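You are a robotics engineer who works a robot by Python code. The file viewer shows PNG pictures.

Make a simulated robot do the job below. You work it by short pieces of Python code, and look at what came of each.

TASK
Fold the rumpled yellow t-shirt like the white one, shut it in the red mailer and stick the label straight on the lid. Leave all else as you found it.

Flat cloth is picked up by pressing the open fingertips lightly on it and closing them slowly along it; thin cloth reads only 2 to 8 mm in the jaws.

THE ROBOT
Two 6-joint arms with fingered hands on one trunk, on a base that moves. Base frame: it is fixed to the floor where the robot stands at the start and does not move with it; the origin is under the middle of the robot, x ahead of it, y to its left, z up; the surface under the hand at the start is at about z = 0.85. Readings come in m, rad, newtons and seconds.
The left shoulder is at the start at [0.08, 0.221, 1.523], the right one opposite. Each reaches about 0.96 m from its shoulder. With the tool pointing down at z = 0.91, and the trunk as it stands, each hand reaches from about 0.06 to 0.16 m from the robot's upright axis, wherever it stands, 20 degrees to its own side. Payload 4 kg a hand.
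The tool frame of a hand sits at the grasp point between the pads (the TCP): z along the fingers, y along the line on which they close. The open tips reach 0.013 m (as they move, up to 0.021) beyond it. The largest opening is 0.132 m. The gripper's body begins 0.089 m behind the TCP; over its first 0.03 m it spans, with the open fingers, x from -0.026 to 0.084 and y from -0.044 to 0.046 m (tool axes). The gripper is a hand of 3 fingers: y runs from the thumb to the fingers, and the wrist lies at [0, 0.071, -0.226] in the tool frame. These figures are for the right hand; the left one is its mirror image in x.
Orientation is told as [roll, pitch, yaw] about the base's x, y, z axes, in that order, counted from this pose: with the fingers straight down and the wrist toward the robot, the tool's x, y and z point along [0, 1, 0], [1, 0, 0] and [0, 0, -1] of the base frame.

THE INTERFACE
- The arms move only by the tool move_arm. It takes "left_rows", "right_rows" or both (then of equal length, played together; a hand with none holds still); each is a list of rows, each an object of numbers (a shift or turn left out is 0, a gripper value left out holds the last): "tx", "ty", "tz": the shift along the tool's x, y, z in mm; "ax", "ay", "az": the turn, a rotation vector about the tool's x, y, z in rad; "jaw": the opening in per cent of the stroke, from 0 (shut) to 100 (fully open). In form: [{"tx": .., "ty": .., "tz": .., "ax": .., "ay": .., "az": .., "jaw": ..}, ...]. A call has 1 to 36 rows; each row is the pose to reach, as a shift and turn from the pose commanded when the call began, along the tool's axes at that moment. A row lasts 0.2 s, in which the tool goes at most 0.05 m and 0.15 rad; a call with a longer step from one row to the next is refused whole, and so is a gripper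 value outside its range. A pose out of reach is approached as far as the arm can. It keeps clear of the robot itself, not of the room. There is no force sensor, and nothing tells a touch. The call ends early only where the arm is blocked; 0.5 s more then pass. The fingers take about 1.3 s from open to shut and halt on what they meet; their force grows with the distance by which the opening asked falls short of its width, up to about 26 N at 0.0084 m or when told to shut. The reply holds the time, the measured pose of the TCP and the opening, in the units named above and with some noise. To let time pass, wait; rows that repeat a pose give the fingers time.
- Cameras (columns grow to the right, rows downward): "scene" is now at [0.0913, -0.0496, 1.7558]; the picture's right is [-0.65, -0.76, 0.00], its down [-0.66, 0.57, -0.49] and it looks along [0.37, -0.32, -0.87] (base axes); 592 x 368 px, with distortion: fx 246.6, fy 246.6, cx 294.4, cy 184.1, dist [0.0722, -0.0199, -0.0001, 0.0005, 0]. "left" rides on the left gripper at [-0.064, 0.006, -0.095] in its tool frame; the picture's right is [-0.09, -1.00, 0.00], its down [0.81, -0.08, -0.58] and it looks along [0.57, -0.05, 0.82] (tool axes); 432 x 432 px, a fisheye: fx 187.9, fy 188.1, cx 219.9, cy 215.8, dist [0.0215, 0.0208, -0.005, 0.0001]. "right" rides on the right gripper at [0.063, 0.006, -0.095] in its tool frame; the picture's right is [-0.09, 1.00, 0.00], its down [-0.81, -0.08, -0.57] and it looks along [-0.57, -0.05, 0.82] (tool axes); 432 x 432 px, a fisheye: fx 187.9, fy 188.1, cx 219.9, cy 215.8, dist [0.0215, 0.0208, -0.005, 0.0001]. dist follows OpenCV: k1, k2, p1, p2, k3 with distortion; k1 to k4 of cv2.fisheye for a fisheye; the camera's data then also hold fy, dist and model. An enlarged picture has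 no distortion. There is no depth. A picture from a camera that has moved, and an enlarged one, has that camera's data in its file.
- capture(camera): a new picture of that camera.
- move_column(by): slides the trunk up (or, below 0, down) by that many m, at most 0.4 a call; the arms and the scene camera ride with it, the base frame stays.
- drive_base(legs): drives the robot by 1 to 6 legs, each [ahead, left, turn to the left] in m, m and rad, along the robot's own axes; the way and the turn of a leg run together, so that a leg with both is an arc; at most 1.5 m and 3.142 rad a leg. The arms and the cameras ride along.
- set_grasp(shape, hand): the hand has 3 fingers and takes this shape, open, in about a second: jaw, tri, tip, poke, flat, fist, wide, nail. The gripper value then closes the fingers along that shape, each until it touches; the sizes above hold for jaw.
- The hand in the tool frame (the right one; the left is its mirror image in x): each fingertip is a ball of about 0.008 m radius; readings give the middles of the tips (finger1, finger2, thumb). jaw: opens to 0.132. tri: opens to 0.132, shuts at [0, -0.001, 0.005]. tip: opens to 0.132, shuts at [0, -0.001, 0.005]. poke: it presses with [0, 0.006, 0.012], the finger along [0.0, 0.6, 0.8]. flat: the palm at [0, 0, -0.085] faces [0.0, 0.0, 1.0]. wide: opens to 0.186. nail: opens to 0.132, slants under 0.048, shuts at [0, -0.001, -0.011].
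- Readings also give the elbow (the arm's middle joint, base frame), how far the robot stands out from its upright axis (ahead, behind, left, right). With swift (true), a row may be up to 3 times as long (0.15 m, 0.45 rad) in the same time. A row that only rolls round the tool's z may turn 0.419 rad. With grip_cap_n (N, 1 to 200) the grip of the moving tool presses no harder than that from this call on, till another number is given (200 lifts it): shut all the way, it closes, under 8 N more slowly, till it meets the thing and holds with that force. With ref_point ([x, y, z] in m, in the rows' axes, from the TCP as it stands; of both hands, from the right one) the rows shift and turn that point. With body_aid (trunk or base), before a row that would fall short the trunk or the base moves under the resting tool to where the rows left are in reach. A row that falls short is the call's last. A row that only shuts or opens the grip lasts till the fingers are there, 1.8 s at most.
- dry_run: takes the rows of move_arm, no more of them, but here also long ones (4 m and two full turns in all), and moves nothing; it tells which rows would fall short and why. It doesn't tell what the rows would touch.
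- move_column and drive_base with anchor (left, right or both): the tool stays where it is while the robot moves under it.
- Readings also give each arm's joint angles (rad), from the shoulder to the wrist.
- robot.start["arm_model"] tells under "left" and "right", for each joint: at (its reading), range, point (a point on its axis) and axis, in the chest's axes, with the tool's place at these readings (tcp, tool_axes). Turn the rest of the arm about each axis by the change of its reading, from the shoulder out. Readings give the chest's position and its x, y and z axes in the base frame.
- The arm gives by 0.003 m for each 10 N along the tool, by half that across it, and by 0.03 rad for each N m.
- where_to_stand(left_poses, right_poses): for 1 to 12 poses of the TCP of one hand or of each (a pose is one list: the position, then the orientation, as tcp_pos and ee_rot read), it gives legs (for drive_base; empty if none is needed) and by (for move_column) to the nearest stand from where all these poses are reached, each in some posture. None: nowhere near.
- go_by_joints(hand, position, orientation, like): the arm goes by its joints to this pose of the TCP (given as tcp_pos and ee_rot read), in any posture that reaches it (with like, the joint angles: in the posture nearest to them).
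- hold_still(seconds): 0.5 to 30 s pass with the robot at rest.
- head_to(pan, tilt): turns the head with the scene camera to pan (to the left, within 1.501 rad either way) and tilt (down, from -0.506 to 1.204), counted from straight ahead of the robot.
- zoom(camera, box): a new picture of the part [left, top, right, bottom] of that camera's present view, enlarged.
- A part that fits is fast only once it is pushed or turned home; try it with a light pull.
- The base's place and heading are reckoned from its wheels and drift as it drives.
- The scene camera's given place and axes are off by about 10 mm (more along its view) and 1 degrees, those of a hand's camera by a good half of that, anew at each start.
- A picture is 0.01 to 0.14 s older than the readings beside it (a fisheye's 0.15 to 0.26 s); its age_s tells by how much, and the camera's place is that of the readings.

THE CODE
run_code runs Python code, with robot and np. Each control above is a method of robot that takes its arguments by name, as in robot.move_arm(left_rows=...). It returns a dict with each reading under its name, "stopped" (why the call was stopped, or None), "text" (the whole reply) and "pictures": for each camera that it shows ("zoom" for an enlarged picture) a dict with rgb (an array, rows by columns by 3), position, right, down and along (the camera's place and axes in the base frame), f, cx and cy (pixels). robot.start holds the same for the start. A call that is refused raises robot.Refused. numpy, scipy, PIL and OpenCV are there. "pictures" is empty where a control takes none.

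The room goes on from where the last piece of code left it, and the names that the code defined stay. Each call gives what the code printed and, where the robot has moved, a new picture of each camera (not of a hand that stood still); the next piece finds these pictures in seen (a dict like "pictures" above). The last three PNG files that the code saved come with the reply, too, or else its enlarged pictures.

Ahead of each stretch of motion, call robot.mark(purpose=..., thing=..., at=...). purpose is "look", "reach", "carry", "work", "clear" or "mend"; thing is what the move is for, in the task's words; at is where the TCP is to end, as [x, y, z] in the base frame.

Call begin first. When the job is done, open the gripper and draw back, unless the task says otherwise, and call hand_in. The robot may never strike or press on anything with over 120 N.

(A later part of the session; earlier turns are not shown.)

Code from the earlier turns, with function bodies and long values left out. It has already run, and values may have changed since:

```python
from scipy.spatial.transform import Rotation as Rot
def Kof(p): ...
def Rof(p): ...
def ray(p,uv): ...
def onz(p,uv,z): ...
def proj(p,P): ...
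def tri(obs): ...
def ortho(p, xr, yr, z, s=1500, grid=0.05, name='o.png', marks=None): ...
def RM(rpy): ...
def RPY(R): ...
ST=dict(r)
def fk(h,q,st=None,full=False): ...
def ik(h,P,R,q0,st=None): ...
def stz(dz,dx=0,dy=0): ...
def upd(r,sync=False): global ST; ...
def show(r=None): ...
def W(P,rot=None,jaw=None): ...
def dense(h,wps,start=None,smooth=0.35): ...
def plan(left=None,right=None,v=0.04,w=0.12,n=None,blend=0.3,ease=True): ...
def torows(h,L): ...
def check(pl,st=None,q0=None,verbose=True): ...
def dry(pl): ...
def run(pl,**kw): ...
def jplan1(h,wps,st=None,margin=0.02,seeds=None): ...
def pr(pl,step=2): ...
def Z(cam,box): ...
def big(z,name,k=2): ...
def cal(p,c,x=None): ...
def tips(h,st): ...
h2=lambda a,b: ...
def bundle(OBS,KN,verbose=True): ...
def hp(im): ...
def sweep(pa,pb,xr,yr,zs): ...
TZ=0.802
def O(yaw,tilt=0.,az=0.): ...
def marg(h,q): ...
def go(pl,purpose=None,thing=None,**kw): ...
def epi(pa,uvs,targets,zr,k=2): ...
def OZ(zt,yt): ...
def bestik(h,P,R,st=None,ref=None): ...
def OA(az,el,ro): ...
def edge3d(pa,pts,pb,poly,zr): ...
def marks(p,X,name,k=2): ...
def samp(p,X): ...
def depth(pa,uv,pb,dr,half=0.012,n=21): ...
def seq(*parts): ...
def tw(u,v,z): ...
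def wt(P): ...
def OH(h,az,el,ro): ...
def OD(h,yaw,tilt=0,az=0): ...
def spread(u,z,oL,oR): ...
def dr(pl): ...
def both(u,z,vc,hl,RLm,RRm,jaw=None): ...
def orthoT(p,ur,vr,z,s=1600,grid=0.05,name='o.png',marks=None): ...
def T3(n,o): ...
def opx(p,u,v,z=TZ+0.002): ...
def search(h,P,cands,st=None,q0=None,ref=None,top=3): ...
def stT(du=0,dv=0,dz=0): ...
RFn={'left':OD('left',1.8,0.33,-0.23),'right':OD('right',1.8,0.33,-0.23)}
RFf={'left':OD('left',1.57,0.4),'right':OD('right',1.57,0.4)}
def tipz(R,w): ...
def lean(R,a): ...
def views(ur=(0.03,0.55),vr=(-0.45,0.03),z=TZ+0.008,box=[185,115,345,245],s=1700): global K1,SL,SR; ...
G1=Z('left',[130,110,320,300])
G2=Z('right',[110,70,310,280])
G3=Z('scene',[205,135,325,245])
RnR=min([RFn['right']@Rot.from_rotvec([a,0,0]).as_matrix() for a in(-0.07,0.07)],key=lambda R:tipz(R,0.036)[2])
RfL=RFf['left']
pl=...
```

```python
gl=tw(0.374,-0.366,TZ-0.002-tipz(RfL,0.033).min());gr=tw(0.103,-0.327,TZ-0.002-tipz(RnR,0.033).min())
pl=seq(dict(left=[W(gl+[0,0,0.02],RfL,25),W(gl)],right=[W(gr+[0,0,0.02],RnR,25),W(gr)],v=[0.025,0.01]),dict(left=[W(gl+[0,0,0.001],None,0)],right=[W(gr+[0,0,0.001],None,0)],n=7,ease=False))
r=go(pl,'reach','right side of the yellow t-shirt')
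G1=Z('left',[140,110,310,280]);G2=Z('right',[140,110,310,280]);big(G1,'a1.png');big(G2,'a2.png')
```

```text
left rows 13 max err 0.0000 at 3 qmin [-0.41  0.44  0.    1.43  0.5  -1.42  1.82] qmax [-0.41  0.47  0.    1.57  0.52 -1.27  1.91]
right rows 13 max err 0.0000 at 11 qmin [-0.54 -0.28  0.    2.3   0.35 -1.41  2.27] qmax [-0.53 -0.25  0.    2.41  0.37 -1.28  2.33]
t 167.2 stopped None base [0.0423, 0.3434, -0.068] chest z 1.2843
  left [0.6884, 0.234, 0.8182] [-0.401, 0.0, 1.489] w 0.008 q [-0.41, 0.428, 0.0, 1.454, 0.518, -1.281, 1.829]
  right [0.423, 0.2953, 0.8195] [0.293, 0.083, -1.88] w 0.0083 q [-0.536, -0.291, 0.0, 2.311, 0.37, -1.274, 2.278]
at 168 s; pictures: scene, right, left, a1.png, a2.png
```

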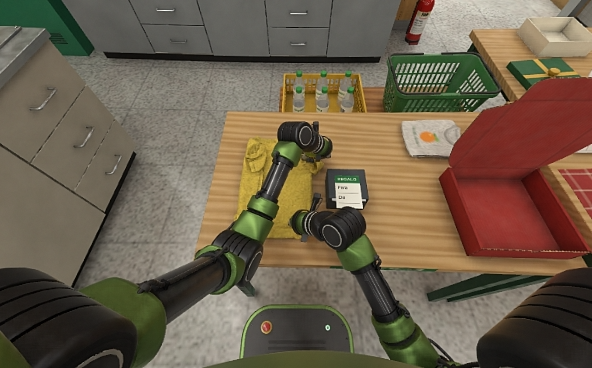

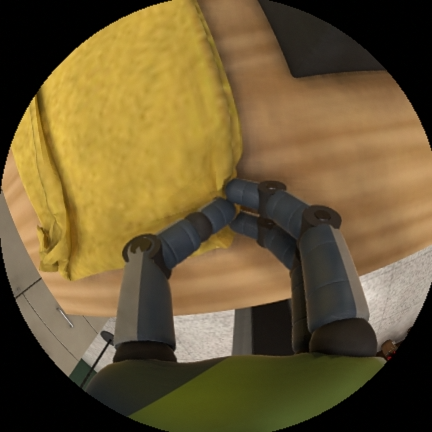

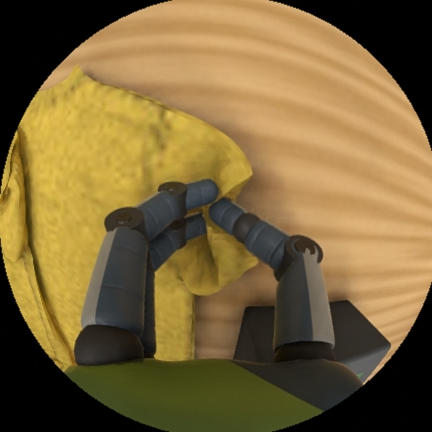

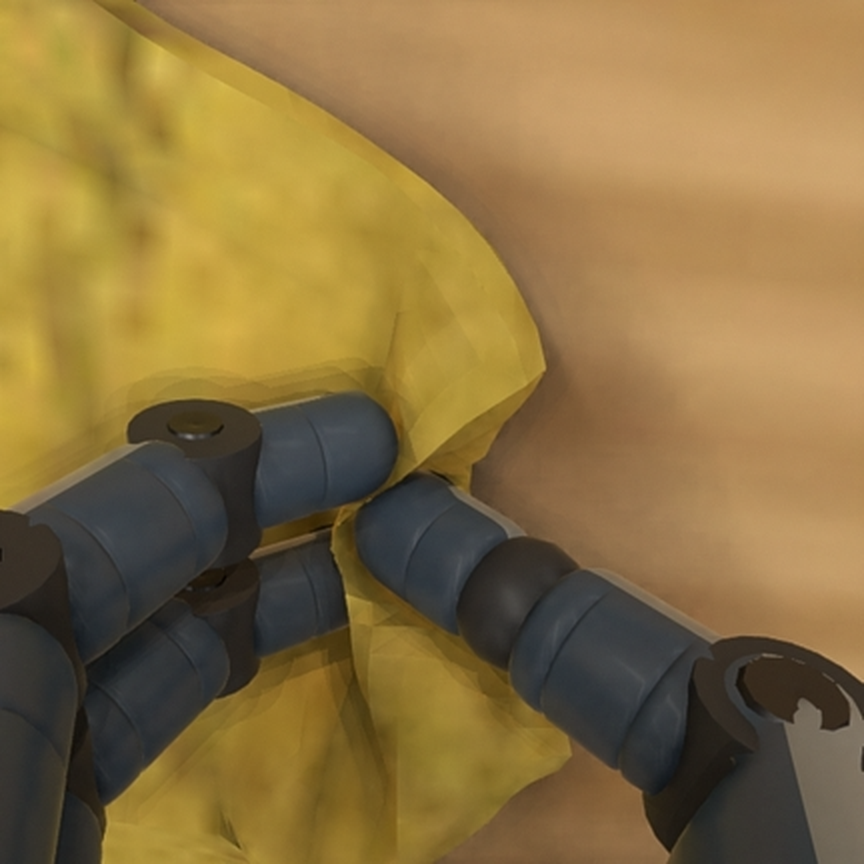

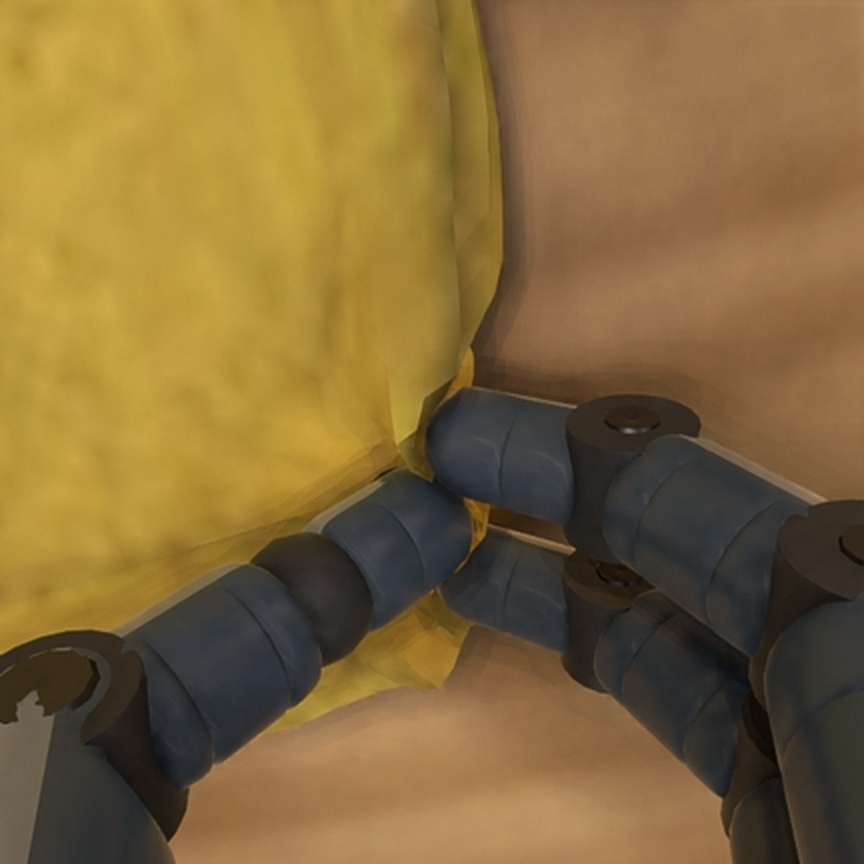

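```python
pl=plan(left=[W(tw(0.374,-0.335,0.868)),W(tw(0.374,-0.255,0.885),lean(RfL,-0.2)),W(tw(0.374,-0.182,0.840),lean(RfL,-0.4))],
        right=[W(tw(0.103,-0.312,0.852)),W(tw(0.103,-0.265,0.862),lean(RnR,-0.12)),W(tw(0.103,-0.215,0.833),lean(RnR,-0.3))],v=0.022)
r=go(pl,'work','fold the right side of the yellow t-shirt')
views()
```

```text
left rows 13 max err 0.0000 at 10 qmin [-0.4   0.32  0.    1.44  0.52 -1.49  1.53] qmax [ 0.1   0.44  0.    1.67  1.11 -1.29  1.84]
right rows 13 max err 0.0000 at 12 qmin [-0.94 -0.28  0.    2.03 -0.07 -1.53  2.28] qmax [-0.54  0.07  0.    2.34  0.37 -1.29  2.57]
t 173.0 stopped None base [0.0423, 0.3434, -0.068] chest z 1.2842
  left [0.7029, 0.4185, 0.8382] [-0.404, 0.404, 1.484] w 0.008 q [0.101, 0.311, 0.0, 1.557, 1.117, -1.496, 1.525]
  right [0.4327, 0.4068, 0.834] [0.361, -0.21, -1.883] w 0.0067 q [-0.948, 0.066, 0.0, 2.042, -0.073, -1.527, 2.574]
at 173 s; pictures: scene, right, left, a1.png, a2.png, a3.png
```

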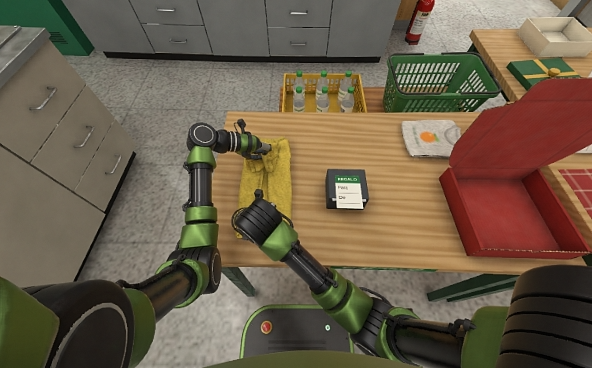

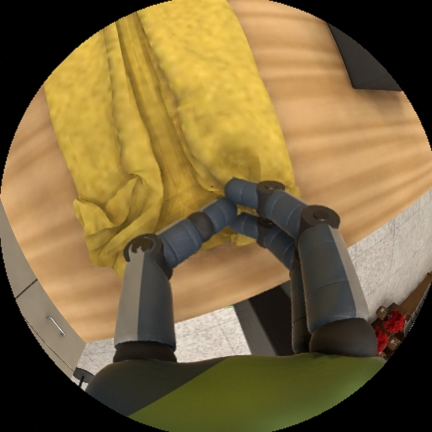

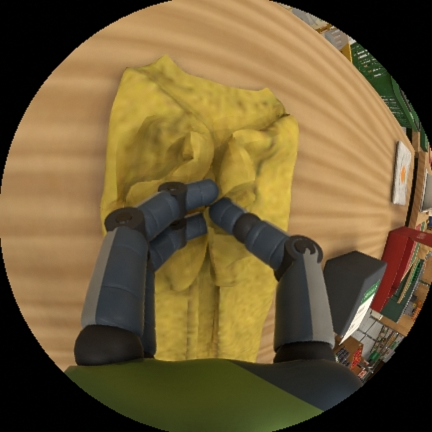

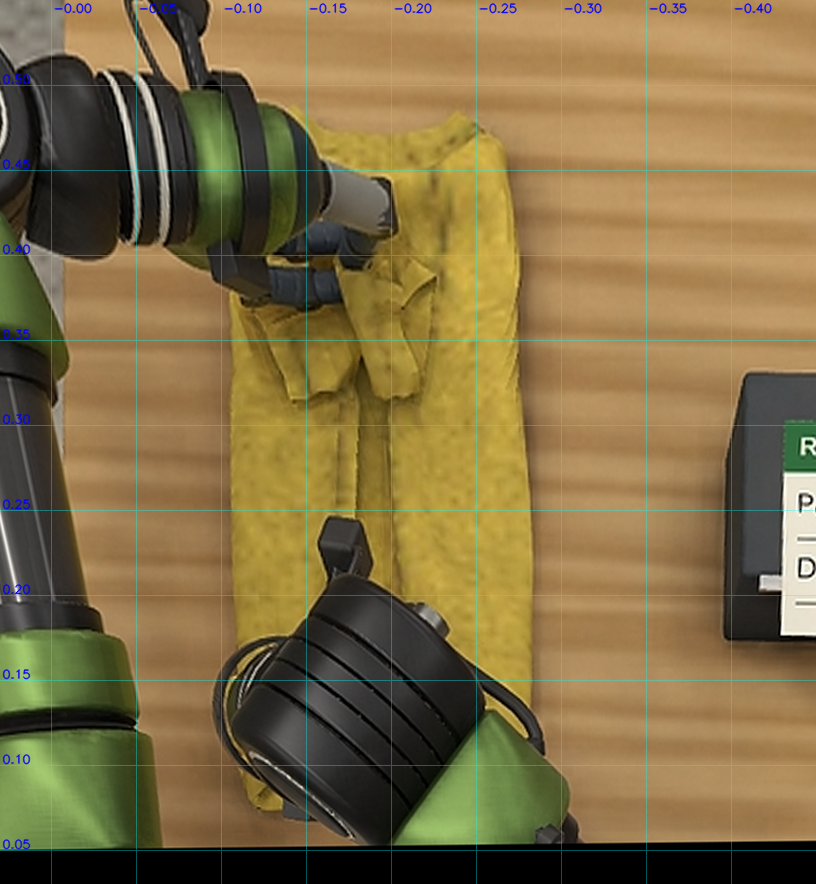

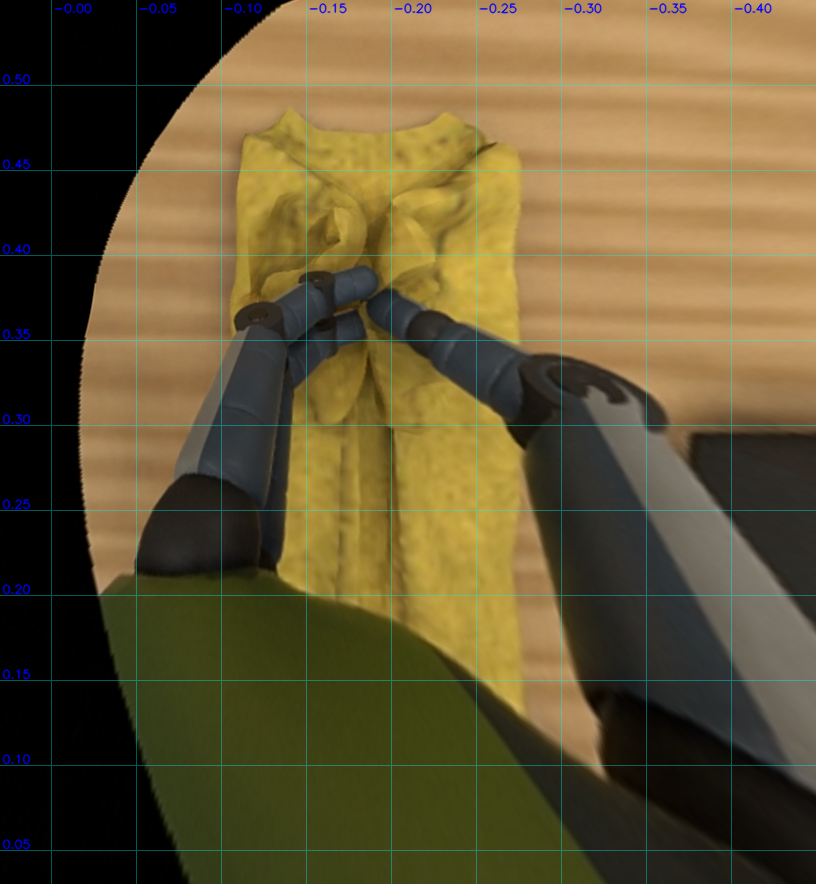

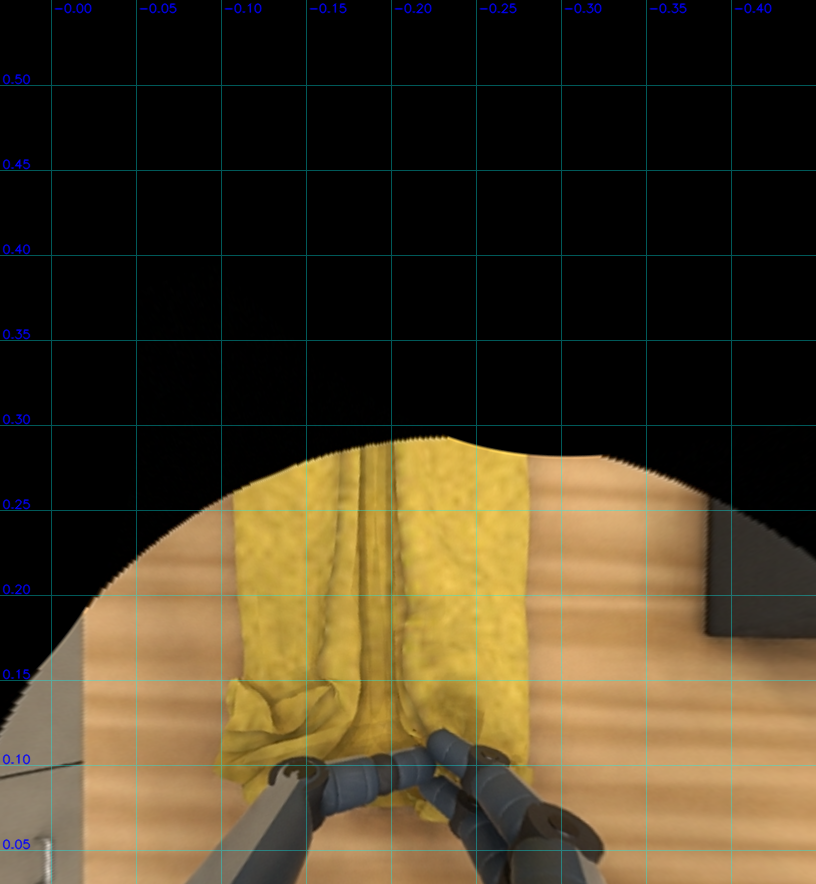

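```python
pl=seq(dict(left=[W(tw(0.374,-0.180,0.834))],right=[W(tw(0.103,-0.215,0.828))],n=2,ease=False),
       dict(left=[W(tw(0.374,-0.172,0.836),None,16)],right=[W(tw(0.103,-0.210,0.830),None,16)],n=3,ease=False),
       dict(left=[W(tw(0.374,-0.150,0.865),lean(RfL,-0.3)),W(tw(0.30,-0.05,0.90),OD('left',1.9,0.25),20)],right=[W(tw(0.103,-0.205,0.87),lean(RnR,-0.1)),W(tw(0.34,-0.33,0.93),OD('right',2.1,0.25),28)],v=[0.02,0.04]))
r=go(pl,'clear','right side of the yellow t-shirt')
views()
```

```text
left rows 16 max err 0.0000 at 13 qmin [ 0.09  0.29  0.    1.53  0.78 -1.8   1.51] qmax [ 0.23  0.34  0.    1.93  1.12 -1.48  1.93]
right rows 16 max err 0.0000 at 9 qmin [-0.95  0.06  0.    1.85 -0.08 -1.52  2.44] qmax [-0.29  0.4   0.    2.16  0.4  -1.49  2.58]
t 177.1 stopped None base [0.0423, 0.3434, -0.068] chest z 1.2836
  left [0.6394, 0.5563, 0.8984] [-0.239, 0.081, 1.811] w 0.0249 q [0.239, 0.278, 0.0, 1.951, 0.785, -1.808, 1.925]
  right [0.6597, 0.2724, 0.9284] [0.218, 0.129, -2.166] w 0.0348 q [-0.288, 0.394, 0.0, 1.861, 0.398, -1.485, 2.443]
at 177 s; pictures: scene, right, left, a1.png, a2.png, a3.png
```

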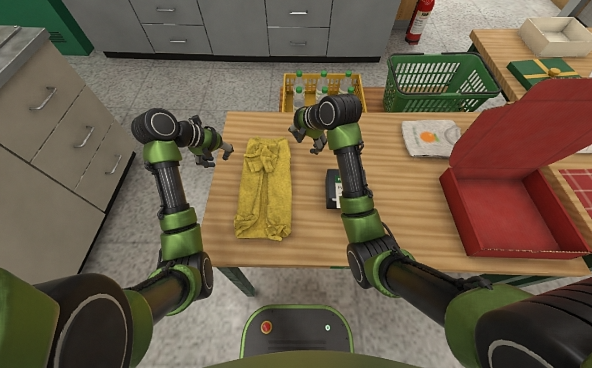

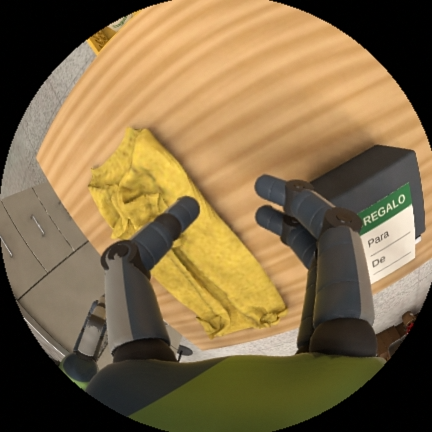

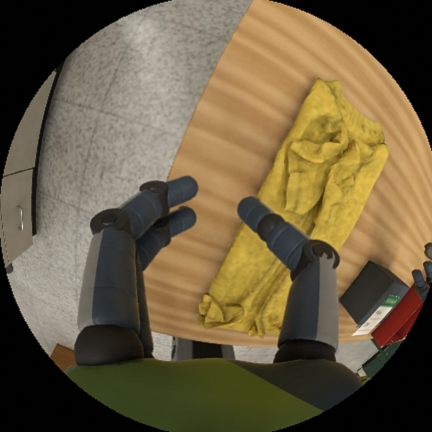

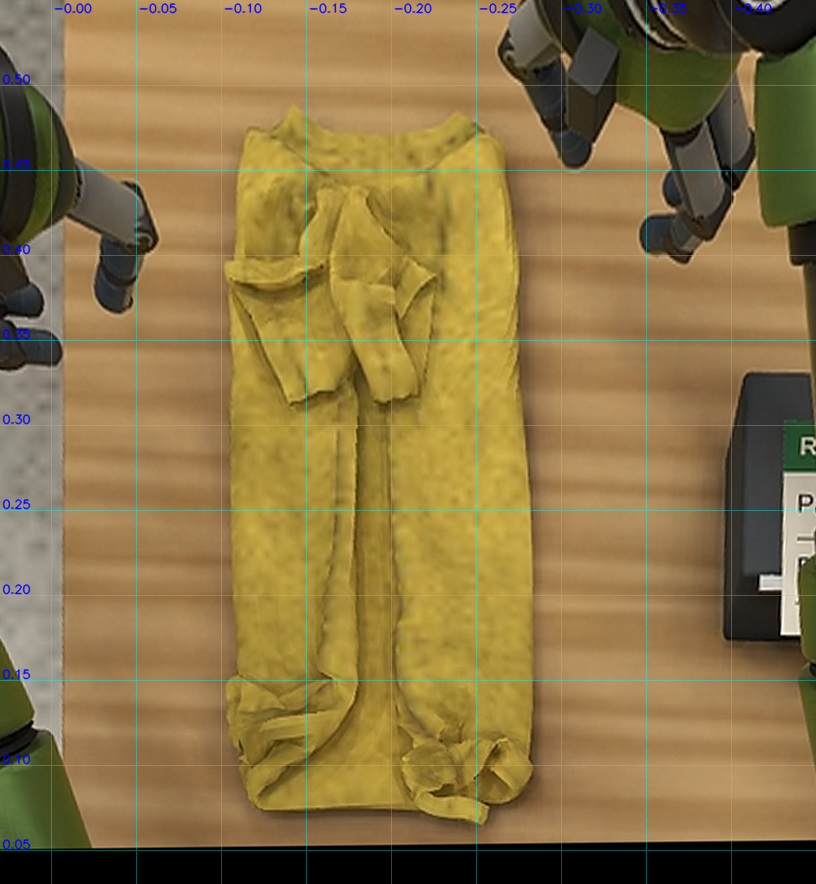

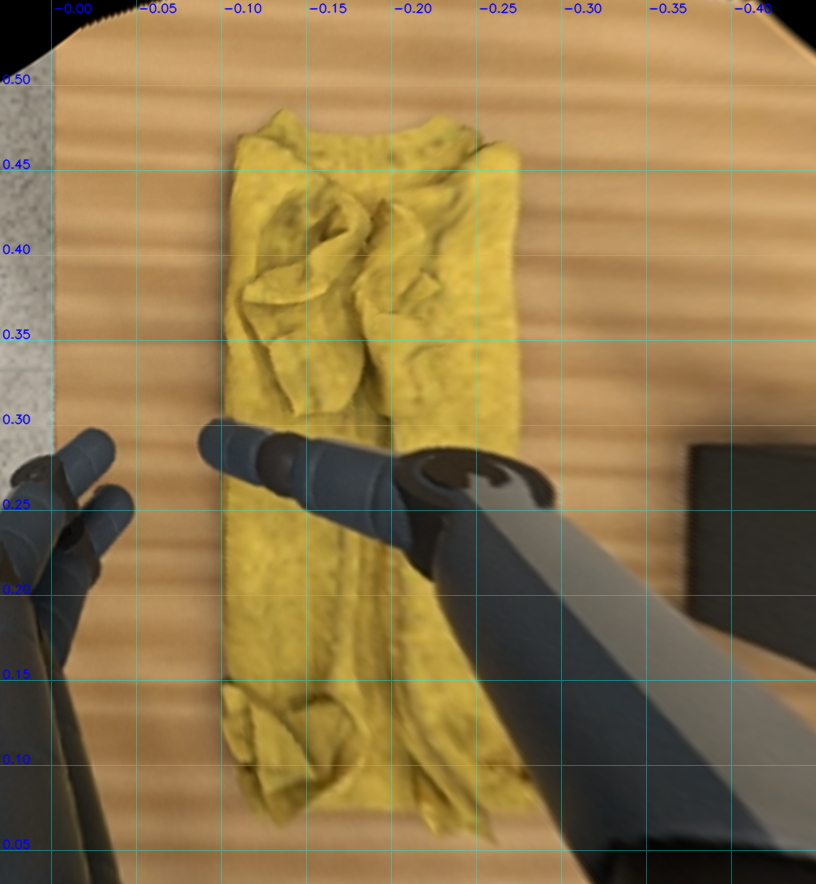

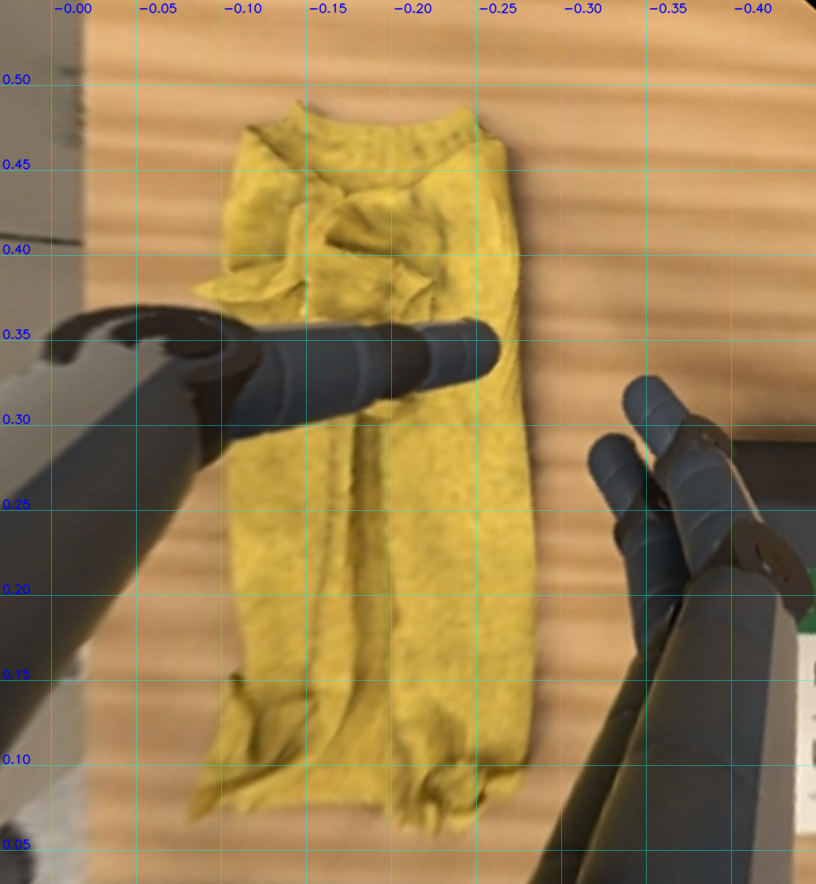

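```python
N1=Z('scene',[222,128,312,185]);N3=Z('scene',[220,200,310,250]);orthoT(cal(N1,'scene'),(0.38,0.51),(-0.3,-0.08),TZ+0.009,s=4500,grid=0.02,name='a1.png');big(N3,'a2.png')
def OS(h,tilt,ln,yaw=1.57): return lean(OD(h,yaw,tilt),-ln if h=='left' else ln)
for u,z,tls in((0.45,0.816,(-0.1,0.05,0.2)),(0.28,0.95,(0.4,0.6)),(0.11,0.845,(0.6,0.8,1.0))):
    for tl_ in tls:
      for ln in(0.12,0.4):
        o=[]
        for h,v in(('left',-0.122),('right',-0.258)):
            q,e=ik(h,tw(u,v,z),OS(h,tl_,ln),[0,0.3,0,1.9,0.7,-1.3,1.8]);o.append((q.round(2).tolist(),round(e,3)))
        print(u,tl_,ln,o)
```

```text
0.45 -0.1 0.12 [([0.08, 1.11, 0.0, 0.21, 0.8, -1.54, 1.39], 0.002), ([-0.24, 1.11, 0.0, 0.21, 0.86, -1.26, 1.61], 0.011)]
0.45 -0.1 0.4 [([0.16, 1.07, 0.0, 0.21, 1.04, -1.61, 1.28], 0.014), ([-0.17, 1.07, 0.0, 0.21, 1.14, -1.32, 1.43], 0.013)]
0.45 0.05 0.12 [([0.09, 0.82, 0.0, 0.78, 0.82, -1.63, 1.5], 0.0), ([-0.26, 0.92, 0.0, 0.6, 0.8, -1.31, 1.68], 0.0)]
0.45 0.05 0.4 [([0.17, 0.91, 0.0, 0.52, 1.08, -1.63, 1.33], 0.0), ([-0.17, 0.88, 0.0, 0.57, 1.11, -1.32, 1.51], 0.0)]
0.45 0.2 0.12 [([0.09, 0.69, 0.0, 1.02, 0.83, -1.59, 1.48], 0.0), ([-0.27, 0.75, 0.0, 0.9, 0.76, -1.28, 1.7], 0.0)]
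0.45 0.2 0.4 [([0.18, 0.72, 0.0, 0.86, 1.11, -1.59, 1.37], 0.0), ([-0.18, 0.71, 0.0, 0.88, 1.08, -1.25, 1.55], 0.0)]
0.28 0.4 0.12 [([0.14, 0.26, 0.0, 2.11, 0.92, -1.89, 1.83], 0.0), ([-0.41, 0.32, 0.0, 2.01, 0.57, -1.59, 2.1], 0.0)]
0.28 0.4 0.4 [([0.26, 0.23, 0.0, 2.03, 1.21, -1.78, 1.83], 0.0), ([-0.3, 0.23, 0.0, 2.03, 0.85, -1.4, 2.05], 0.0)]
0.28 0.6 0.12 [([0.15, 0.13, 0.0, 2.21, 0.9, -1.73, 1.66], 0.0), ([-0.46, 0.21, 0.0, 2.1, 0.47, -1.42, 2.0], 0.0)]
0.28 0.6 0.4 [([0.27, 0.1, 0.0, 2.13, 1.18, -1.63, 1.67], 0.0), ([-0.35, 0.12, 0.0, 2.11, 0.75, -1.21, 1.95], 0.0)]
0.11 0.6 0.12 [([0.28, -0.48, 0.0, 2.42, 0.94, -1.58, 1.28], 0.0), ([-0.76, -0.3, 0.0, 2.3, 0.25, -1.04, 2.14], 0.0)]
0.11 0.6 0.4 [([0.49, -0.45, 0.0, 2.3, 1.25, -1.69, 1.25], 0.0), ([-0.62, -0.41, 0.0, 2.28, 0.65, -0.78, 1.9], 0.0)]
0.11 0.8 0.12 [([0.33, -0.61, 0.0, 2.4, 1.03, -1.39, 1.0], 0.0), ([-0.88, -0.38, 0.0, 2.27, 0.03, -0.79, 2.19], 0.0)]
0.11 0.8 0.4 [([0.53, -0.56, 0.0, 2.29, 1.32, -1.55, 0.99], 0.0), ([-0.76, -0.48, 0.0, 2.24, 0.43, -0.48, 1.96], 0.0)]
0.11 1.0 0.12 [([0.37, -0.7, 0.0, 2.34, 1.18, -1.24, 0.68], 0.0), ([-0.99, -0.43, 0.0, 2.2, -0.32, -0.57, 2.39], 0.0)]
0.11 1.0 0.4 [([0.55, -0.65, 0.0, 2.24, 1.43, -1.42, 0.71], 0.0), ([-0.91, -0.5, 0.0, 2.16, -0.26, -0.23, 2.5], 0.0)]
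at 177 s; pictures: a1.png, a2.png
```

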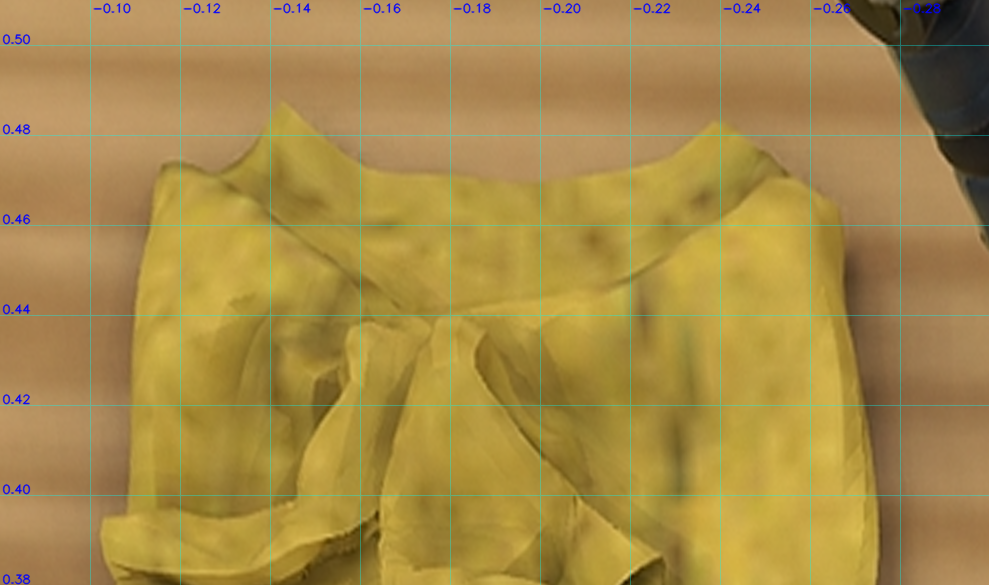

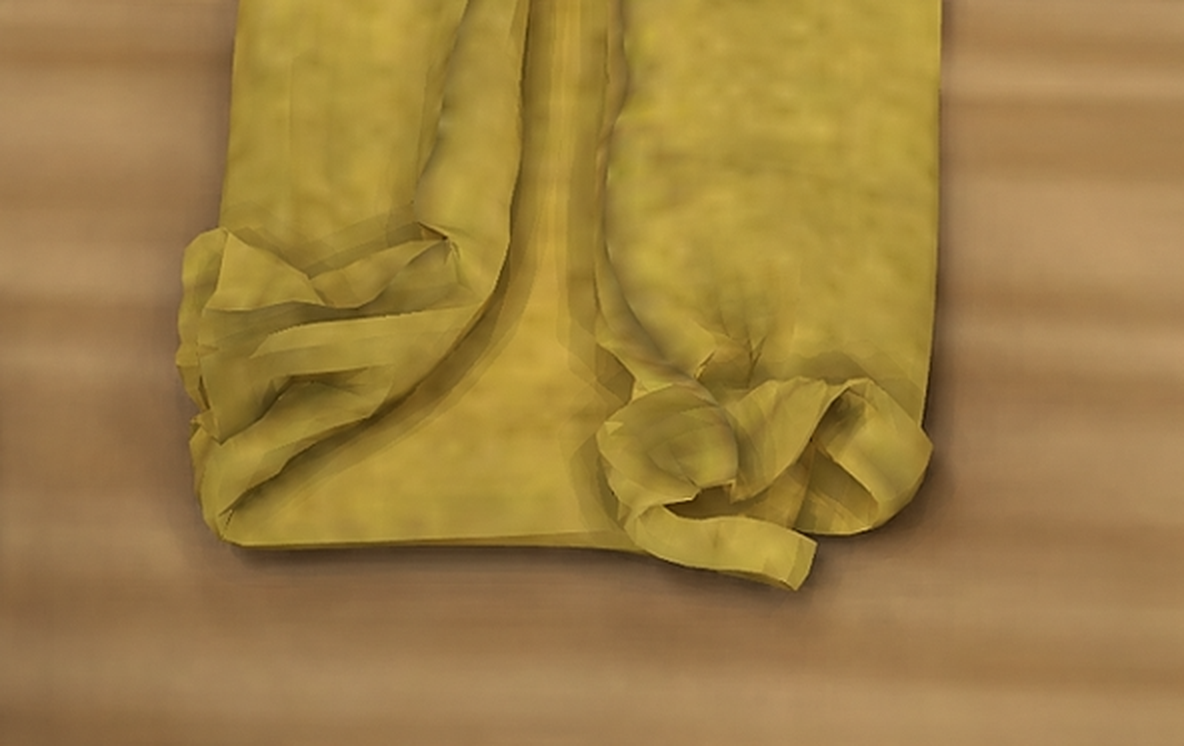

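```python
RL_,RR_=OS('left',0.1,0.1),OS('right',0.1,0.1)
gl=tw(0.453,-0.124,TZ-0.002-tipz(RL_,0.028).min());gr=tw(0.450,-0.256,TZ-0.002-tipz(RR_,0.028).min());print(tipz(RL_,0.028),tipz(RR_,0.028))
pl=seq(dict(left=[W(gl+[-0.005,0.004,0.04],RL_,21),W(gl)],right=[W(gr+[-0.005,-0.004,0.04],RR_,21),W(gr)],v=[0.035,0.012]),dict(left=[W(gl+[0,0,0.001],None,0)],right=[W(gr+[0,0,0.001],None,0)],n=6,ease=False))
r=go(pl,'reach','shoulder corners of the yellow t-shirt')
G1=Z('left',[140,110,310,280]);G2=Z('right',[140,110,310,280]);big(G1,'a1.png');big(G2,'a2.png')
```

```text
[-0.0163 -0.014  -0.0097] [-0.014  -0.0163 -0.0097]
left rows 17 max err 0.0000 at 9 qmin [ 0.08  0.3   0.    0.86  0.78 -1.8   1.5 ] qmax [ 0.22  0.78  0.    1.91  0.81 -1.61  1.92]
right rows 17 max err 0.0000 at 11 qmin [-0.28  0.41  0.    0.72  0.42 -1.49  1.71] qmax [-0.26  0.86  0.    1.83  0.77 -1.3   2.42]
t 182.9 stopped None base [0.0423, 0.3434, -0.068] chest z 1.285
  left [0.7871, 0.4689, 0.8165] [-0.099, 0.103, 1.49] w 0.0086 q [0.082, 0.763, 0.0, 0.904, 0.808, -1.625, 1.51]
  right [0.7749, 0.3364, 0.8179] [0.093, 0.1, -1.649] w 0.0109 q [-0.272, 0.848, 0.0, 0.75, 0.761, -1.319, 1.728]
at 183 s; pictures: scene, right, left, a1.png, a2.png
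```

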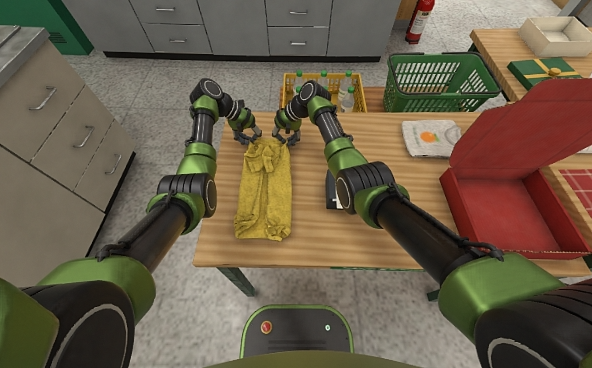

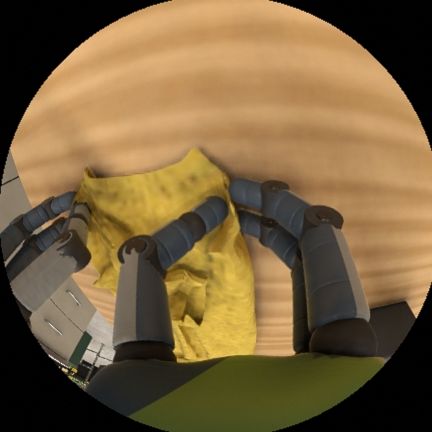

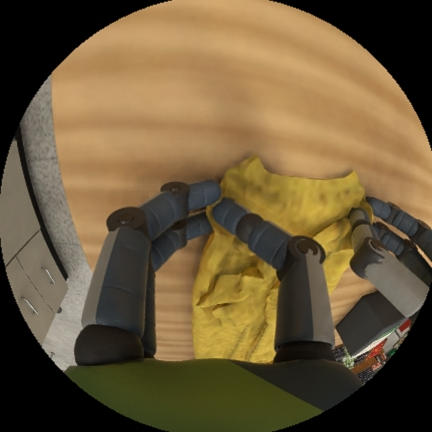

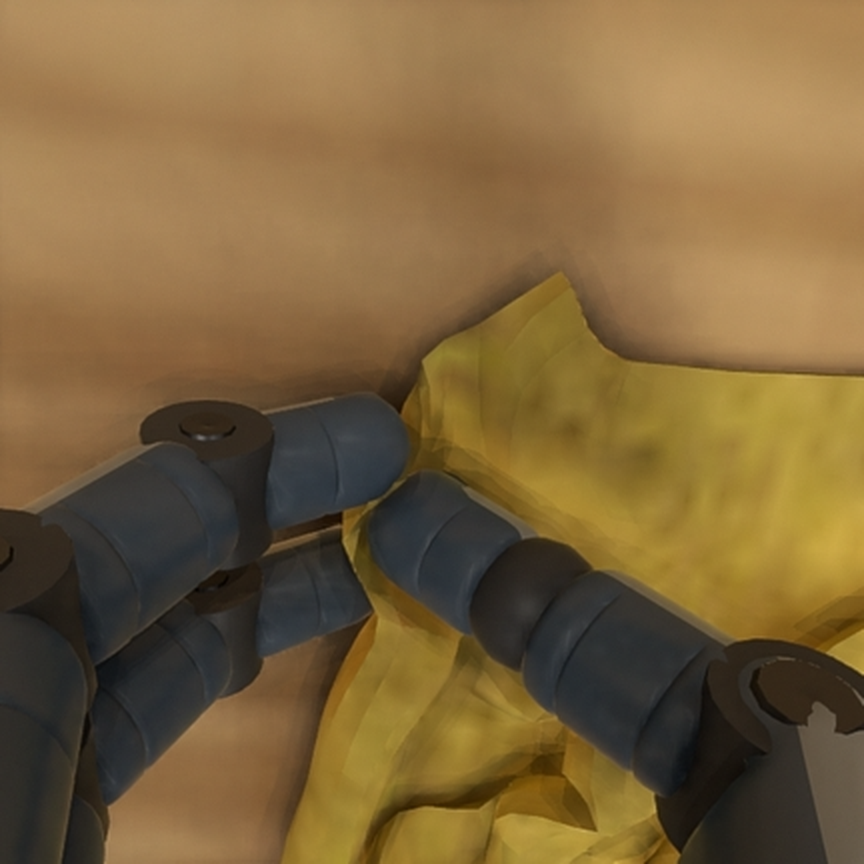

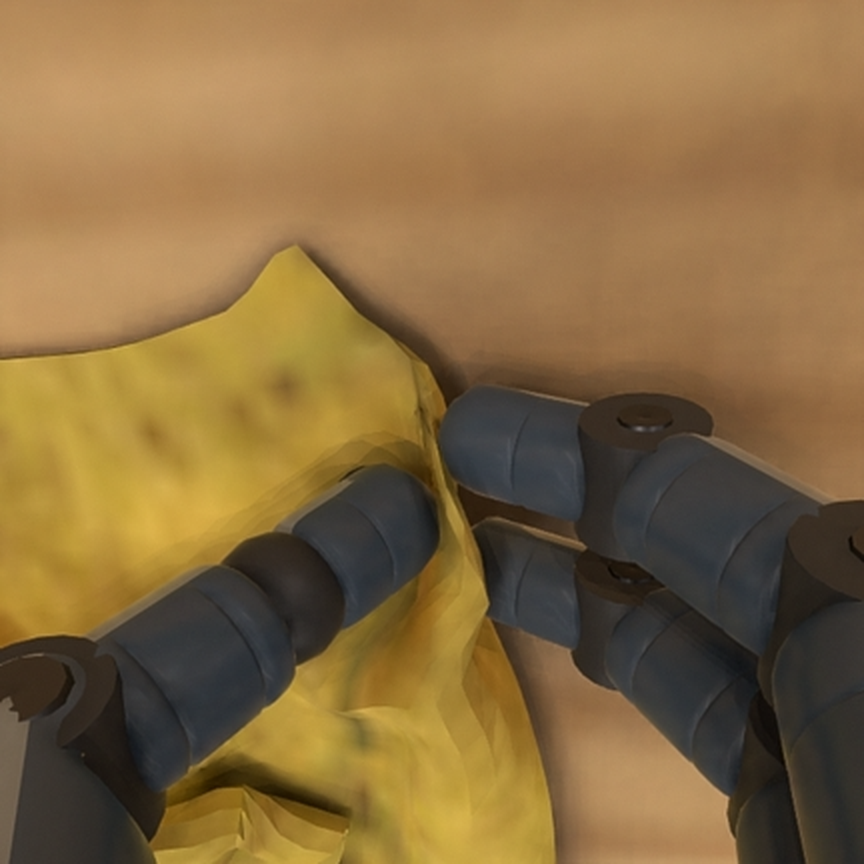

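```python
ws=[both(u,z,vc,0.066,OS('left',t,l),OS('right',t,l)) for u,z,vc,t,l in((0.432,0.872,-0.19,0.2,0.12),(0.36,0.94,-0.191,0.4,0.15),(0.27,0.96,-0.192,0.55,0.18),(0.18,0.925,-0.193,0.68,0.2),(0.122,0.872,-0.194,0.78,0.2))]
pl=plan(left=[w[0] for w in ws],right=[w[1] for w in ws],v=0.025)
r=go(pl,'work','fold the yellow t-shirt in half')
if r: views(ur=(0.0,0.4),vr=(-0.38,-0.02),z=TZ+0.018,box=[200,150,335,260],s=2200)
```

```text
left rows 19 max err 0.0000 at 18 qmin [ 0.08 -0.54  0.    0.92  0.81 -1.78  1.12] qmax [ 0.34  0.76  0.    2.45  1.08 -1.45  1.75]
right rows 19 max err 0.0000 at 7 qmin [-0.79 -0.37  0.    0.79  0.18 -1.49  1.73] qmax [-0.27  0.83  0.    2.34  0.76 -0.81  2.11]
left hand would fall short: row 17, 18, 19 (row 17: the arm would meet the robot's body; short by 0.016 m and 0.017 rad; the last pose is in reach with the trunk moved by 0.3 m; with body_aid the robot looks for a place from which the rows are in reach)
left fingertips at the last pose, as now bent (base frame): [[0.468, 0.499, 0.876], [0.45, 0.498, 0.859], [0.456, 0.487, 0.872]]
right fingertips at the last pose, as now bent (base frame): [[0.456, 0.348, 0.876], [0.44, 0.353, 0.859], [0.448, 0.367, 0.873]]
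at 183 s; pictures: scene
```

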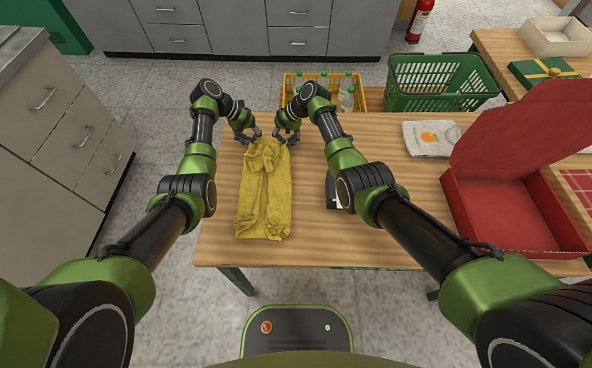

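```python
def arc(tL,lL,tR,lR,extra=False):
    pts=[(0.432,0.872,-0.19,0.15),(0.36,0.94,-0.191,0.45),(0.27,0.96,-0.192,0.75),(0.18,0.925,-0.193,0.92),(0.122,0.872,-0.194,1)]+([(0.098,0.84,-0.194,1)] if extra else [])
    ws=[both(u,z,vc,0.066,OS('left',0.1+(tL-0.1)*s,0.1+(lL-0.1)*s),OS('right',0.1+(tR-0.1)*s,0.1+(lR-0.1)*s)) for u,z,vc,s in pts]
    return plan(left=[w[0] for w in ws],right=[w[1] for w in ws],v=0.025)
for c in((0.6,0.2,0.6,0.2),(0.6,0.45,0.7,0.2),(0.5,0.3,0.7,0.2),(0.45,0.2,0.6,0.2),(0.7,0.5,0.8,0.2)):
    print(c,dr(arc(*c,True))[:120])
```

```text
(0.6, 0.2, 0.6, 0.2) left hand would fall short: row 19, 20, 21 (row 19: the arm would meet the robot's body; short by 0.025 m and 0.0 rad; t
(0.6, 0.45, 0.7, 0.2) left hand would fall short: row 19, 20, 21 (row 19: the arm would meet the robot's body; short by 0.012 m and 0.0 rad; t
(0.5, 0.3, 0.7, 0.2) left hand would fall short: row 20, 21 (row 20: the arm would meet the robot's body; short by 0.011 m and 0.0 rad; the l
(0.45, 0.2, 0.6, 0.2) left hand would fall short: row 20, 21 (row 20: the arm would meet the robot's body; short by 0.003 m and 0.0 rad; the l
(0.7, 0.5, 0.8, 0.2) left hand would fall short: row 18, 19, 20, 21 (row 18: the arm would meet the robot's body; short by 0.011 m and 0.0 ra
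at 183 s; pictures: scene
```

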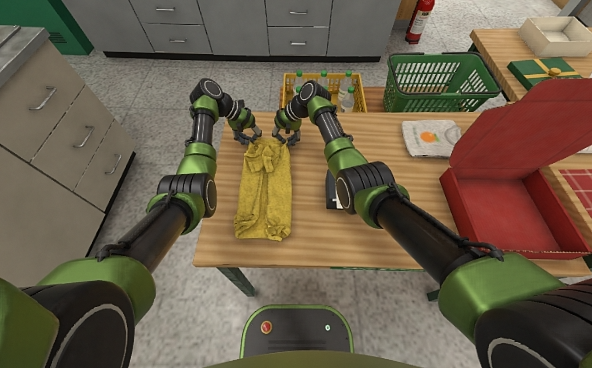

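```python
ws=[both(u,z,vc,0.066,OS('left',t,l),OS('right',t,l)) for u,z,vc,t,l in((0.432,0.872,-0.19,0.2,0.12),(0.36,0.94,-0.191,0.45,0.15),(0.28,0.96,-0.192,0.65,0.16))]
pl=plan(left=[w[0] for w in ws],right=[w[1] for w in ws],v=0.025)
r=go(pl,'work','fold the yellow t-shirt in half')
if r and not r['stopped']:
    r=robot.drive_base(legs=[[-0.11,0,0]],anchor='both');upd(r,True);show();print(wt(ST['left_tcp_pos']),wt(ST['right_tcp_pos']))
    G3=Z('scene',[205,100,335,230]);big(G3,'a1.png')
```

```text
left rows 12 max err 0.0000 at 11 qmin [ 0.08  0.11  0.    0.92  0.81 -1.75  1.52] qmax [ 0.16  0.76  0.    2.23  0.93 -1.63  1.7 ]
right rows 12 max err 0.0000 at 0 qmin [-0.46  0.18  0.    0.78  0.47 -1.45  1.73] qmax [-0.27  0.83  0.    2.13  0.76 -1.32  1.98]
t 186.3 stopped None base [0.0423, 0.3434, -0.068] chest z 1.2856
  left [0.6146, 0.4815, 0.9591] [-0.646, 0.16, 1.484] w 0.0086 q [0.171, 0.105, 0.0, 2.234, 0.944, -1.686, 1.644]
  right [0.6038, 0.3482, 0.9599] [0.645, 0.163, -1.653] w 0.0109 q [-0.456, 0.182, 0.0, 2.14, 0.476, -1.368, 1.99]
t 189.4 stopped None base [-0.0698, 0.3531, -0.069] chest z 1.284
  left [0.6136, 0.4839, 0.9576] [-0.653, 0.162, 1.487] w 0.0085 q [0.129, 0.349, 0.0, 1.888, 0.915, -1.597, 1.576]
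  right [0.6056, 0.349, 0.9598] [0.647, 0.161, -1.648] w 0.0109 q [-0.356, 0.407, 0.0, 1.801, 0.571, -1.306, 1.857]
[ 0.2793 -0.1232  0.9576] [ 0.2821 -0.2583  0.9598]
at 190 s; pictures: scene, right, left, a1.png
```

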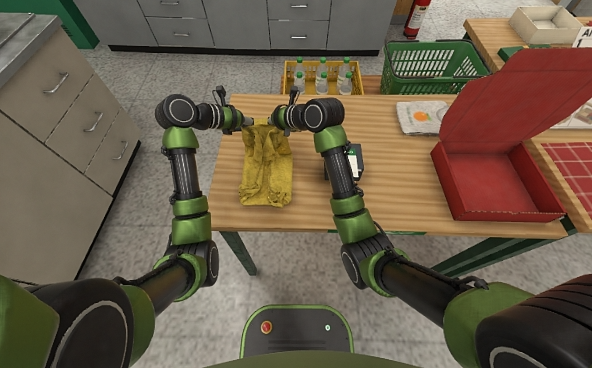

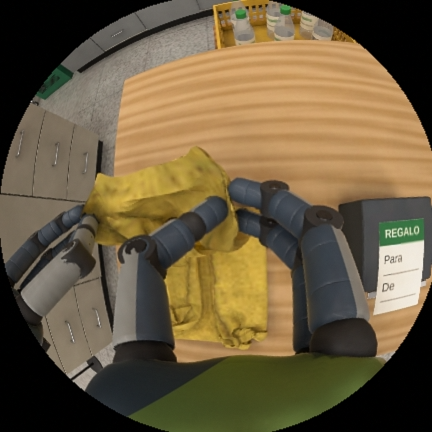

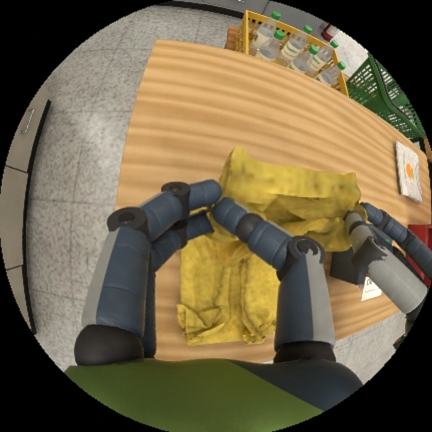

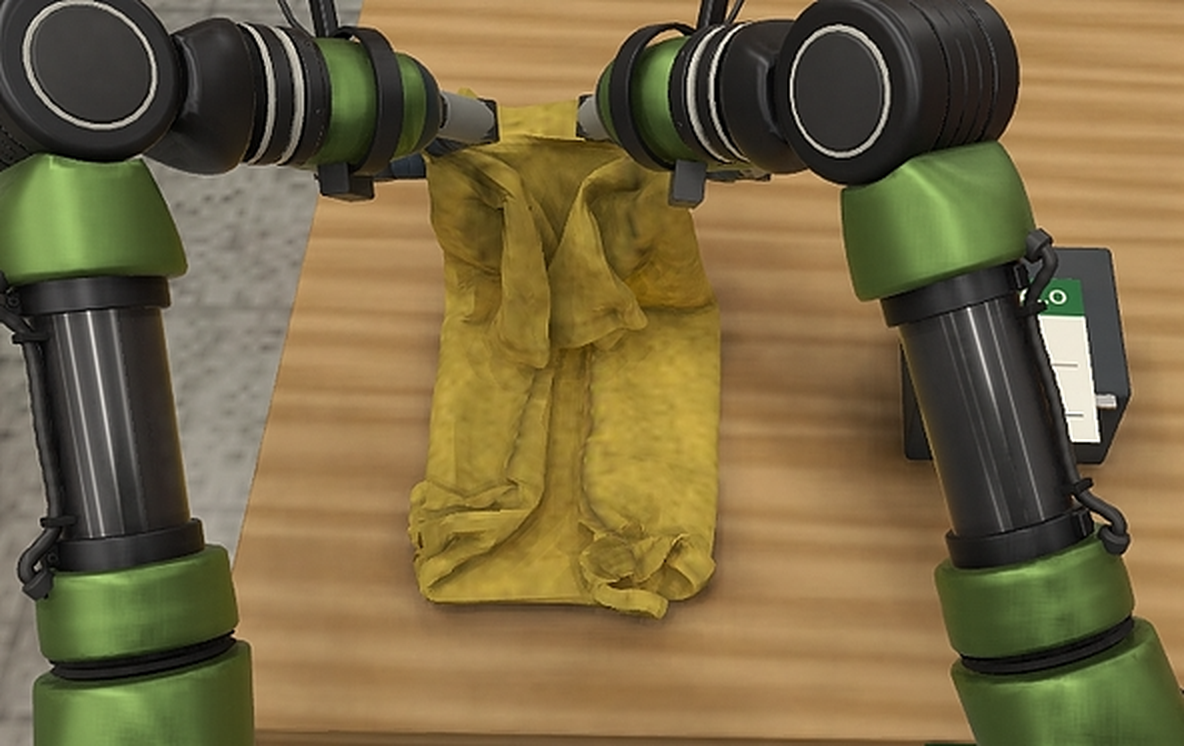

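```python
def arc2(t,l,extra=False):
    pts=[(0.19,0.93,0.5),(0.125,0.876,1)]+([(0.10,0.84,1)] if extra else [])
    ws=[both(u,z,-0.193,0.065,OS('left',0.65+(t-0.65)*s,0.16+(l-0.16)*s),OS('right',0.65+(t-0.65)*s,0.16+(l-0.16)*s)) for u,z,s in pts]
    return plan(left=[w[0] for w in ws],right=[w[1] for w in ws],v=0.022)
ok=None
for c in((1.3,0.25),(1.15,0.25),(1.0,0.25),(0.85,0.25)):
    t=dr(arc2(*c,True));print(c,t[:140])
    if 'every row' in t: ok=c;break
if ok:
    r=go(arc2(*ok),'work','fold the yellow t-shirt in half')
    views(ur=(0.0,0.4),vr=(-0.38,-0.02),z=TZ+0.018,box=[205,120,335,230],s=2200)
```

```text
(1.3, 0.25) every row is in reach
left 
left rows 11 max err 0.0000 at 2 qmin [ 0.13 -0.42  0.    1.89  0.91 -1.58  0.5 ] qmax [ 0.18  0.33  0.    2.17  1.46 -0.94  1.56]
right rows 11 max err 0.0000 at 0 qmin [-0.7  -0.25  0.    1.8   0.16 -1.28  1.68] qmax [-0.35  0.4   0.    2.06  0.57 -0.17  1.84]
t 198.0 stopped None base [-0.0697, 0.3531, -0.069] chest z 1.2849
  left [0.4575, 0.4931, 0.8772] [-1.301, 0.249, 1.49] w 0.0085 q [0.188, -0.431, 0.0, 2.087, 1.459, -0.944, 0.496]
  right [0.4477, 0.3626, 0.8772] [1.303, 0.25, -1.648] w 0.0109 q [-0.714, -0.262, 0.0, 1.957, 0.112, -0.161, 1.822]
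at 198 s; pictures: scene, right, left, a1.png, a2.png, a3.png
```

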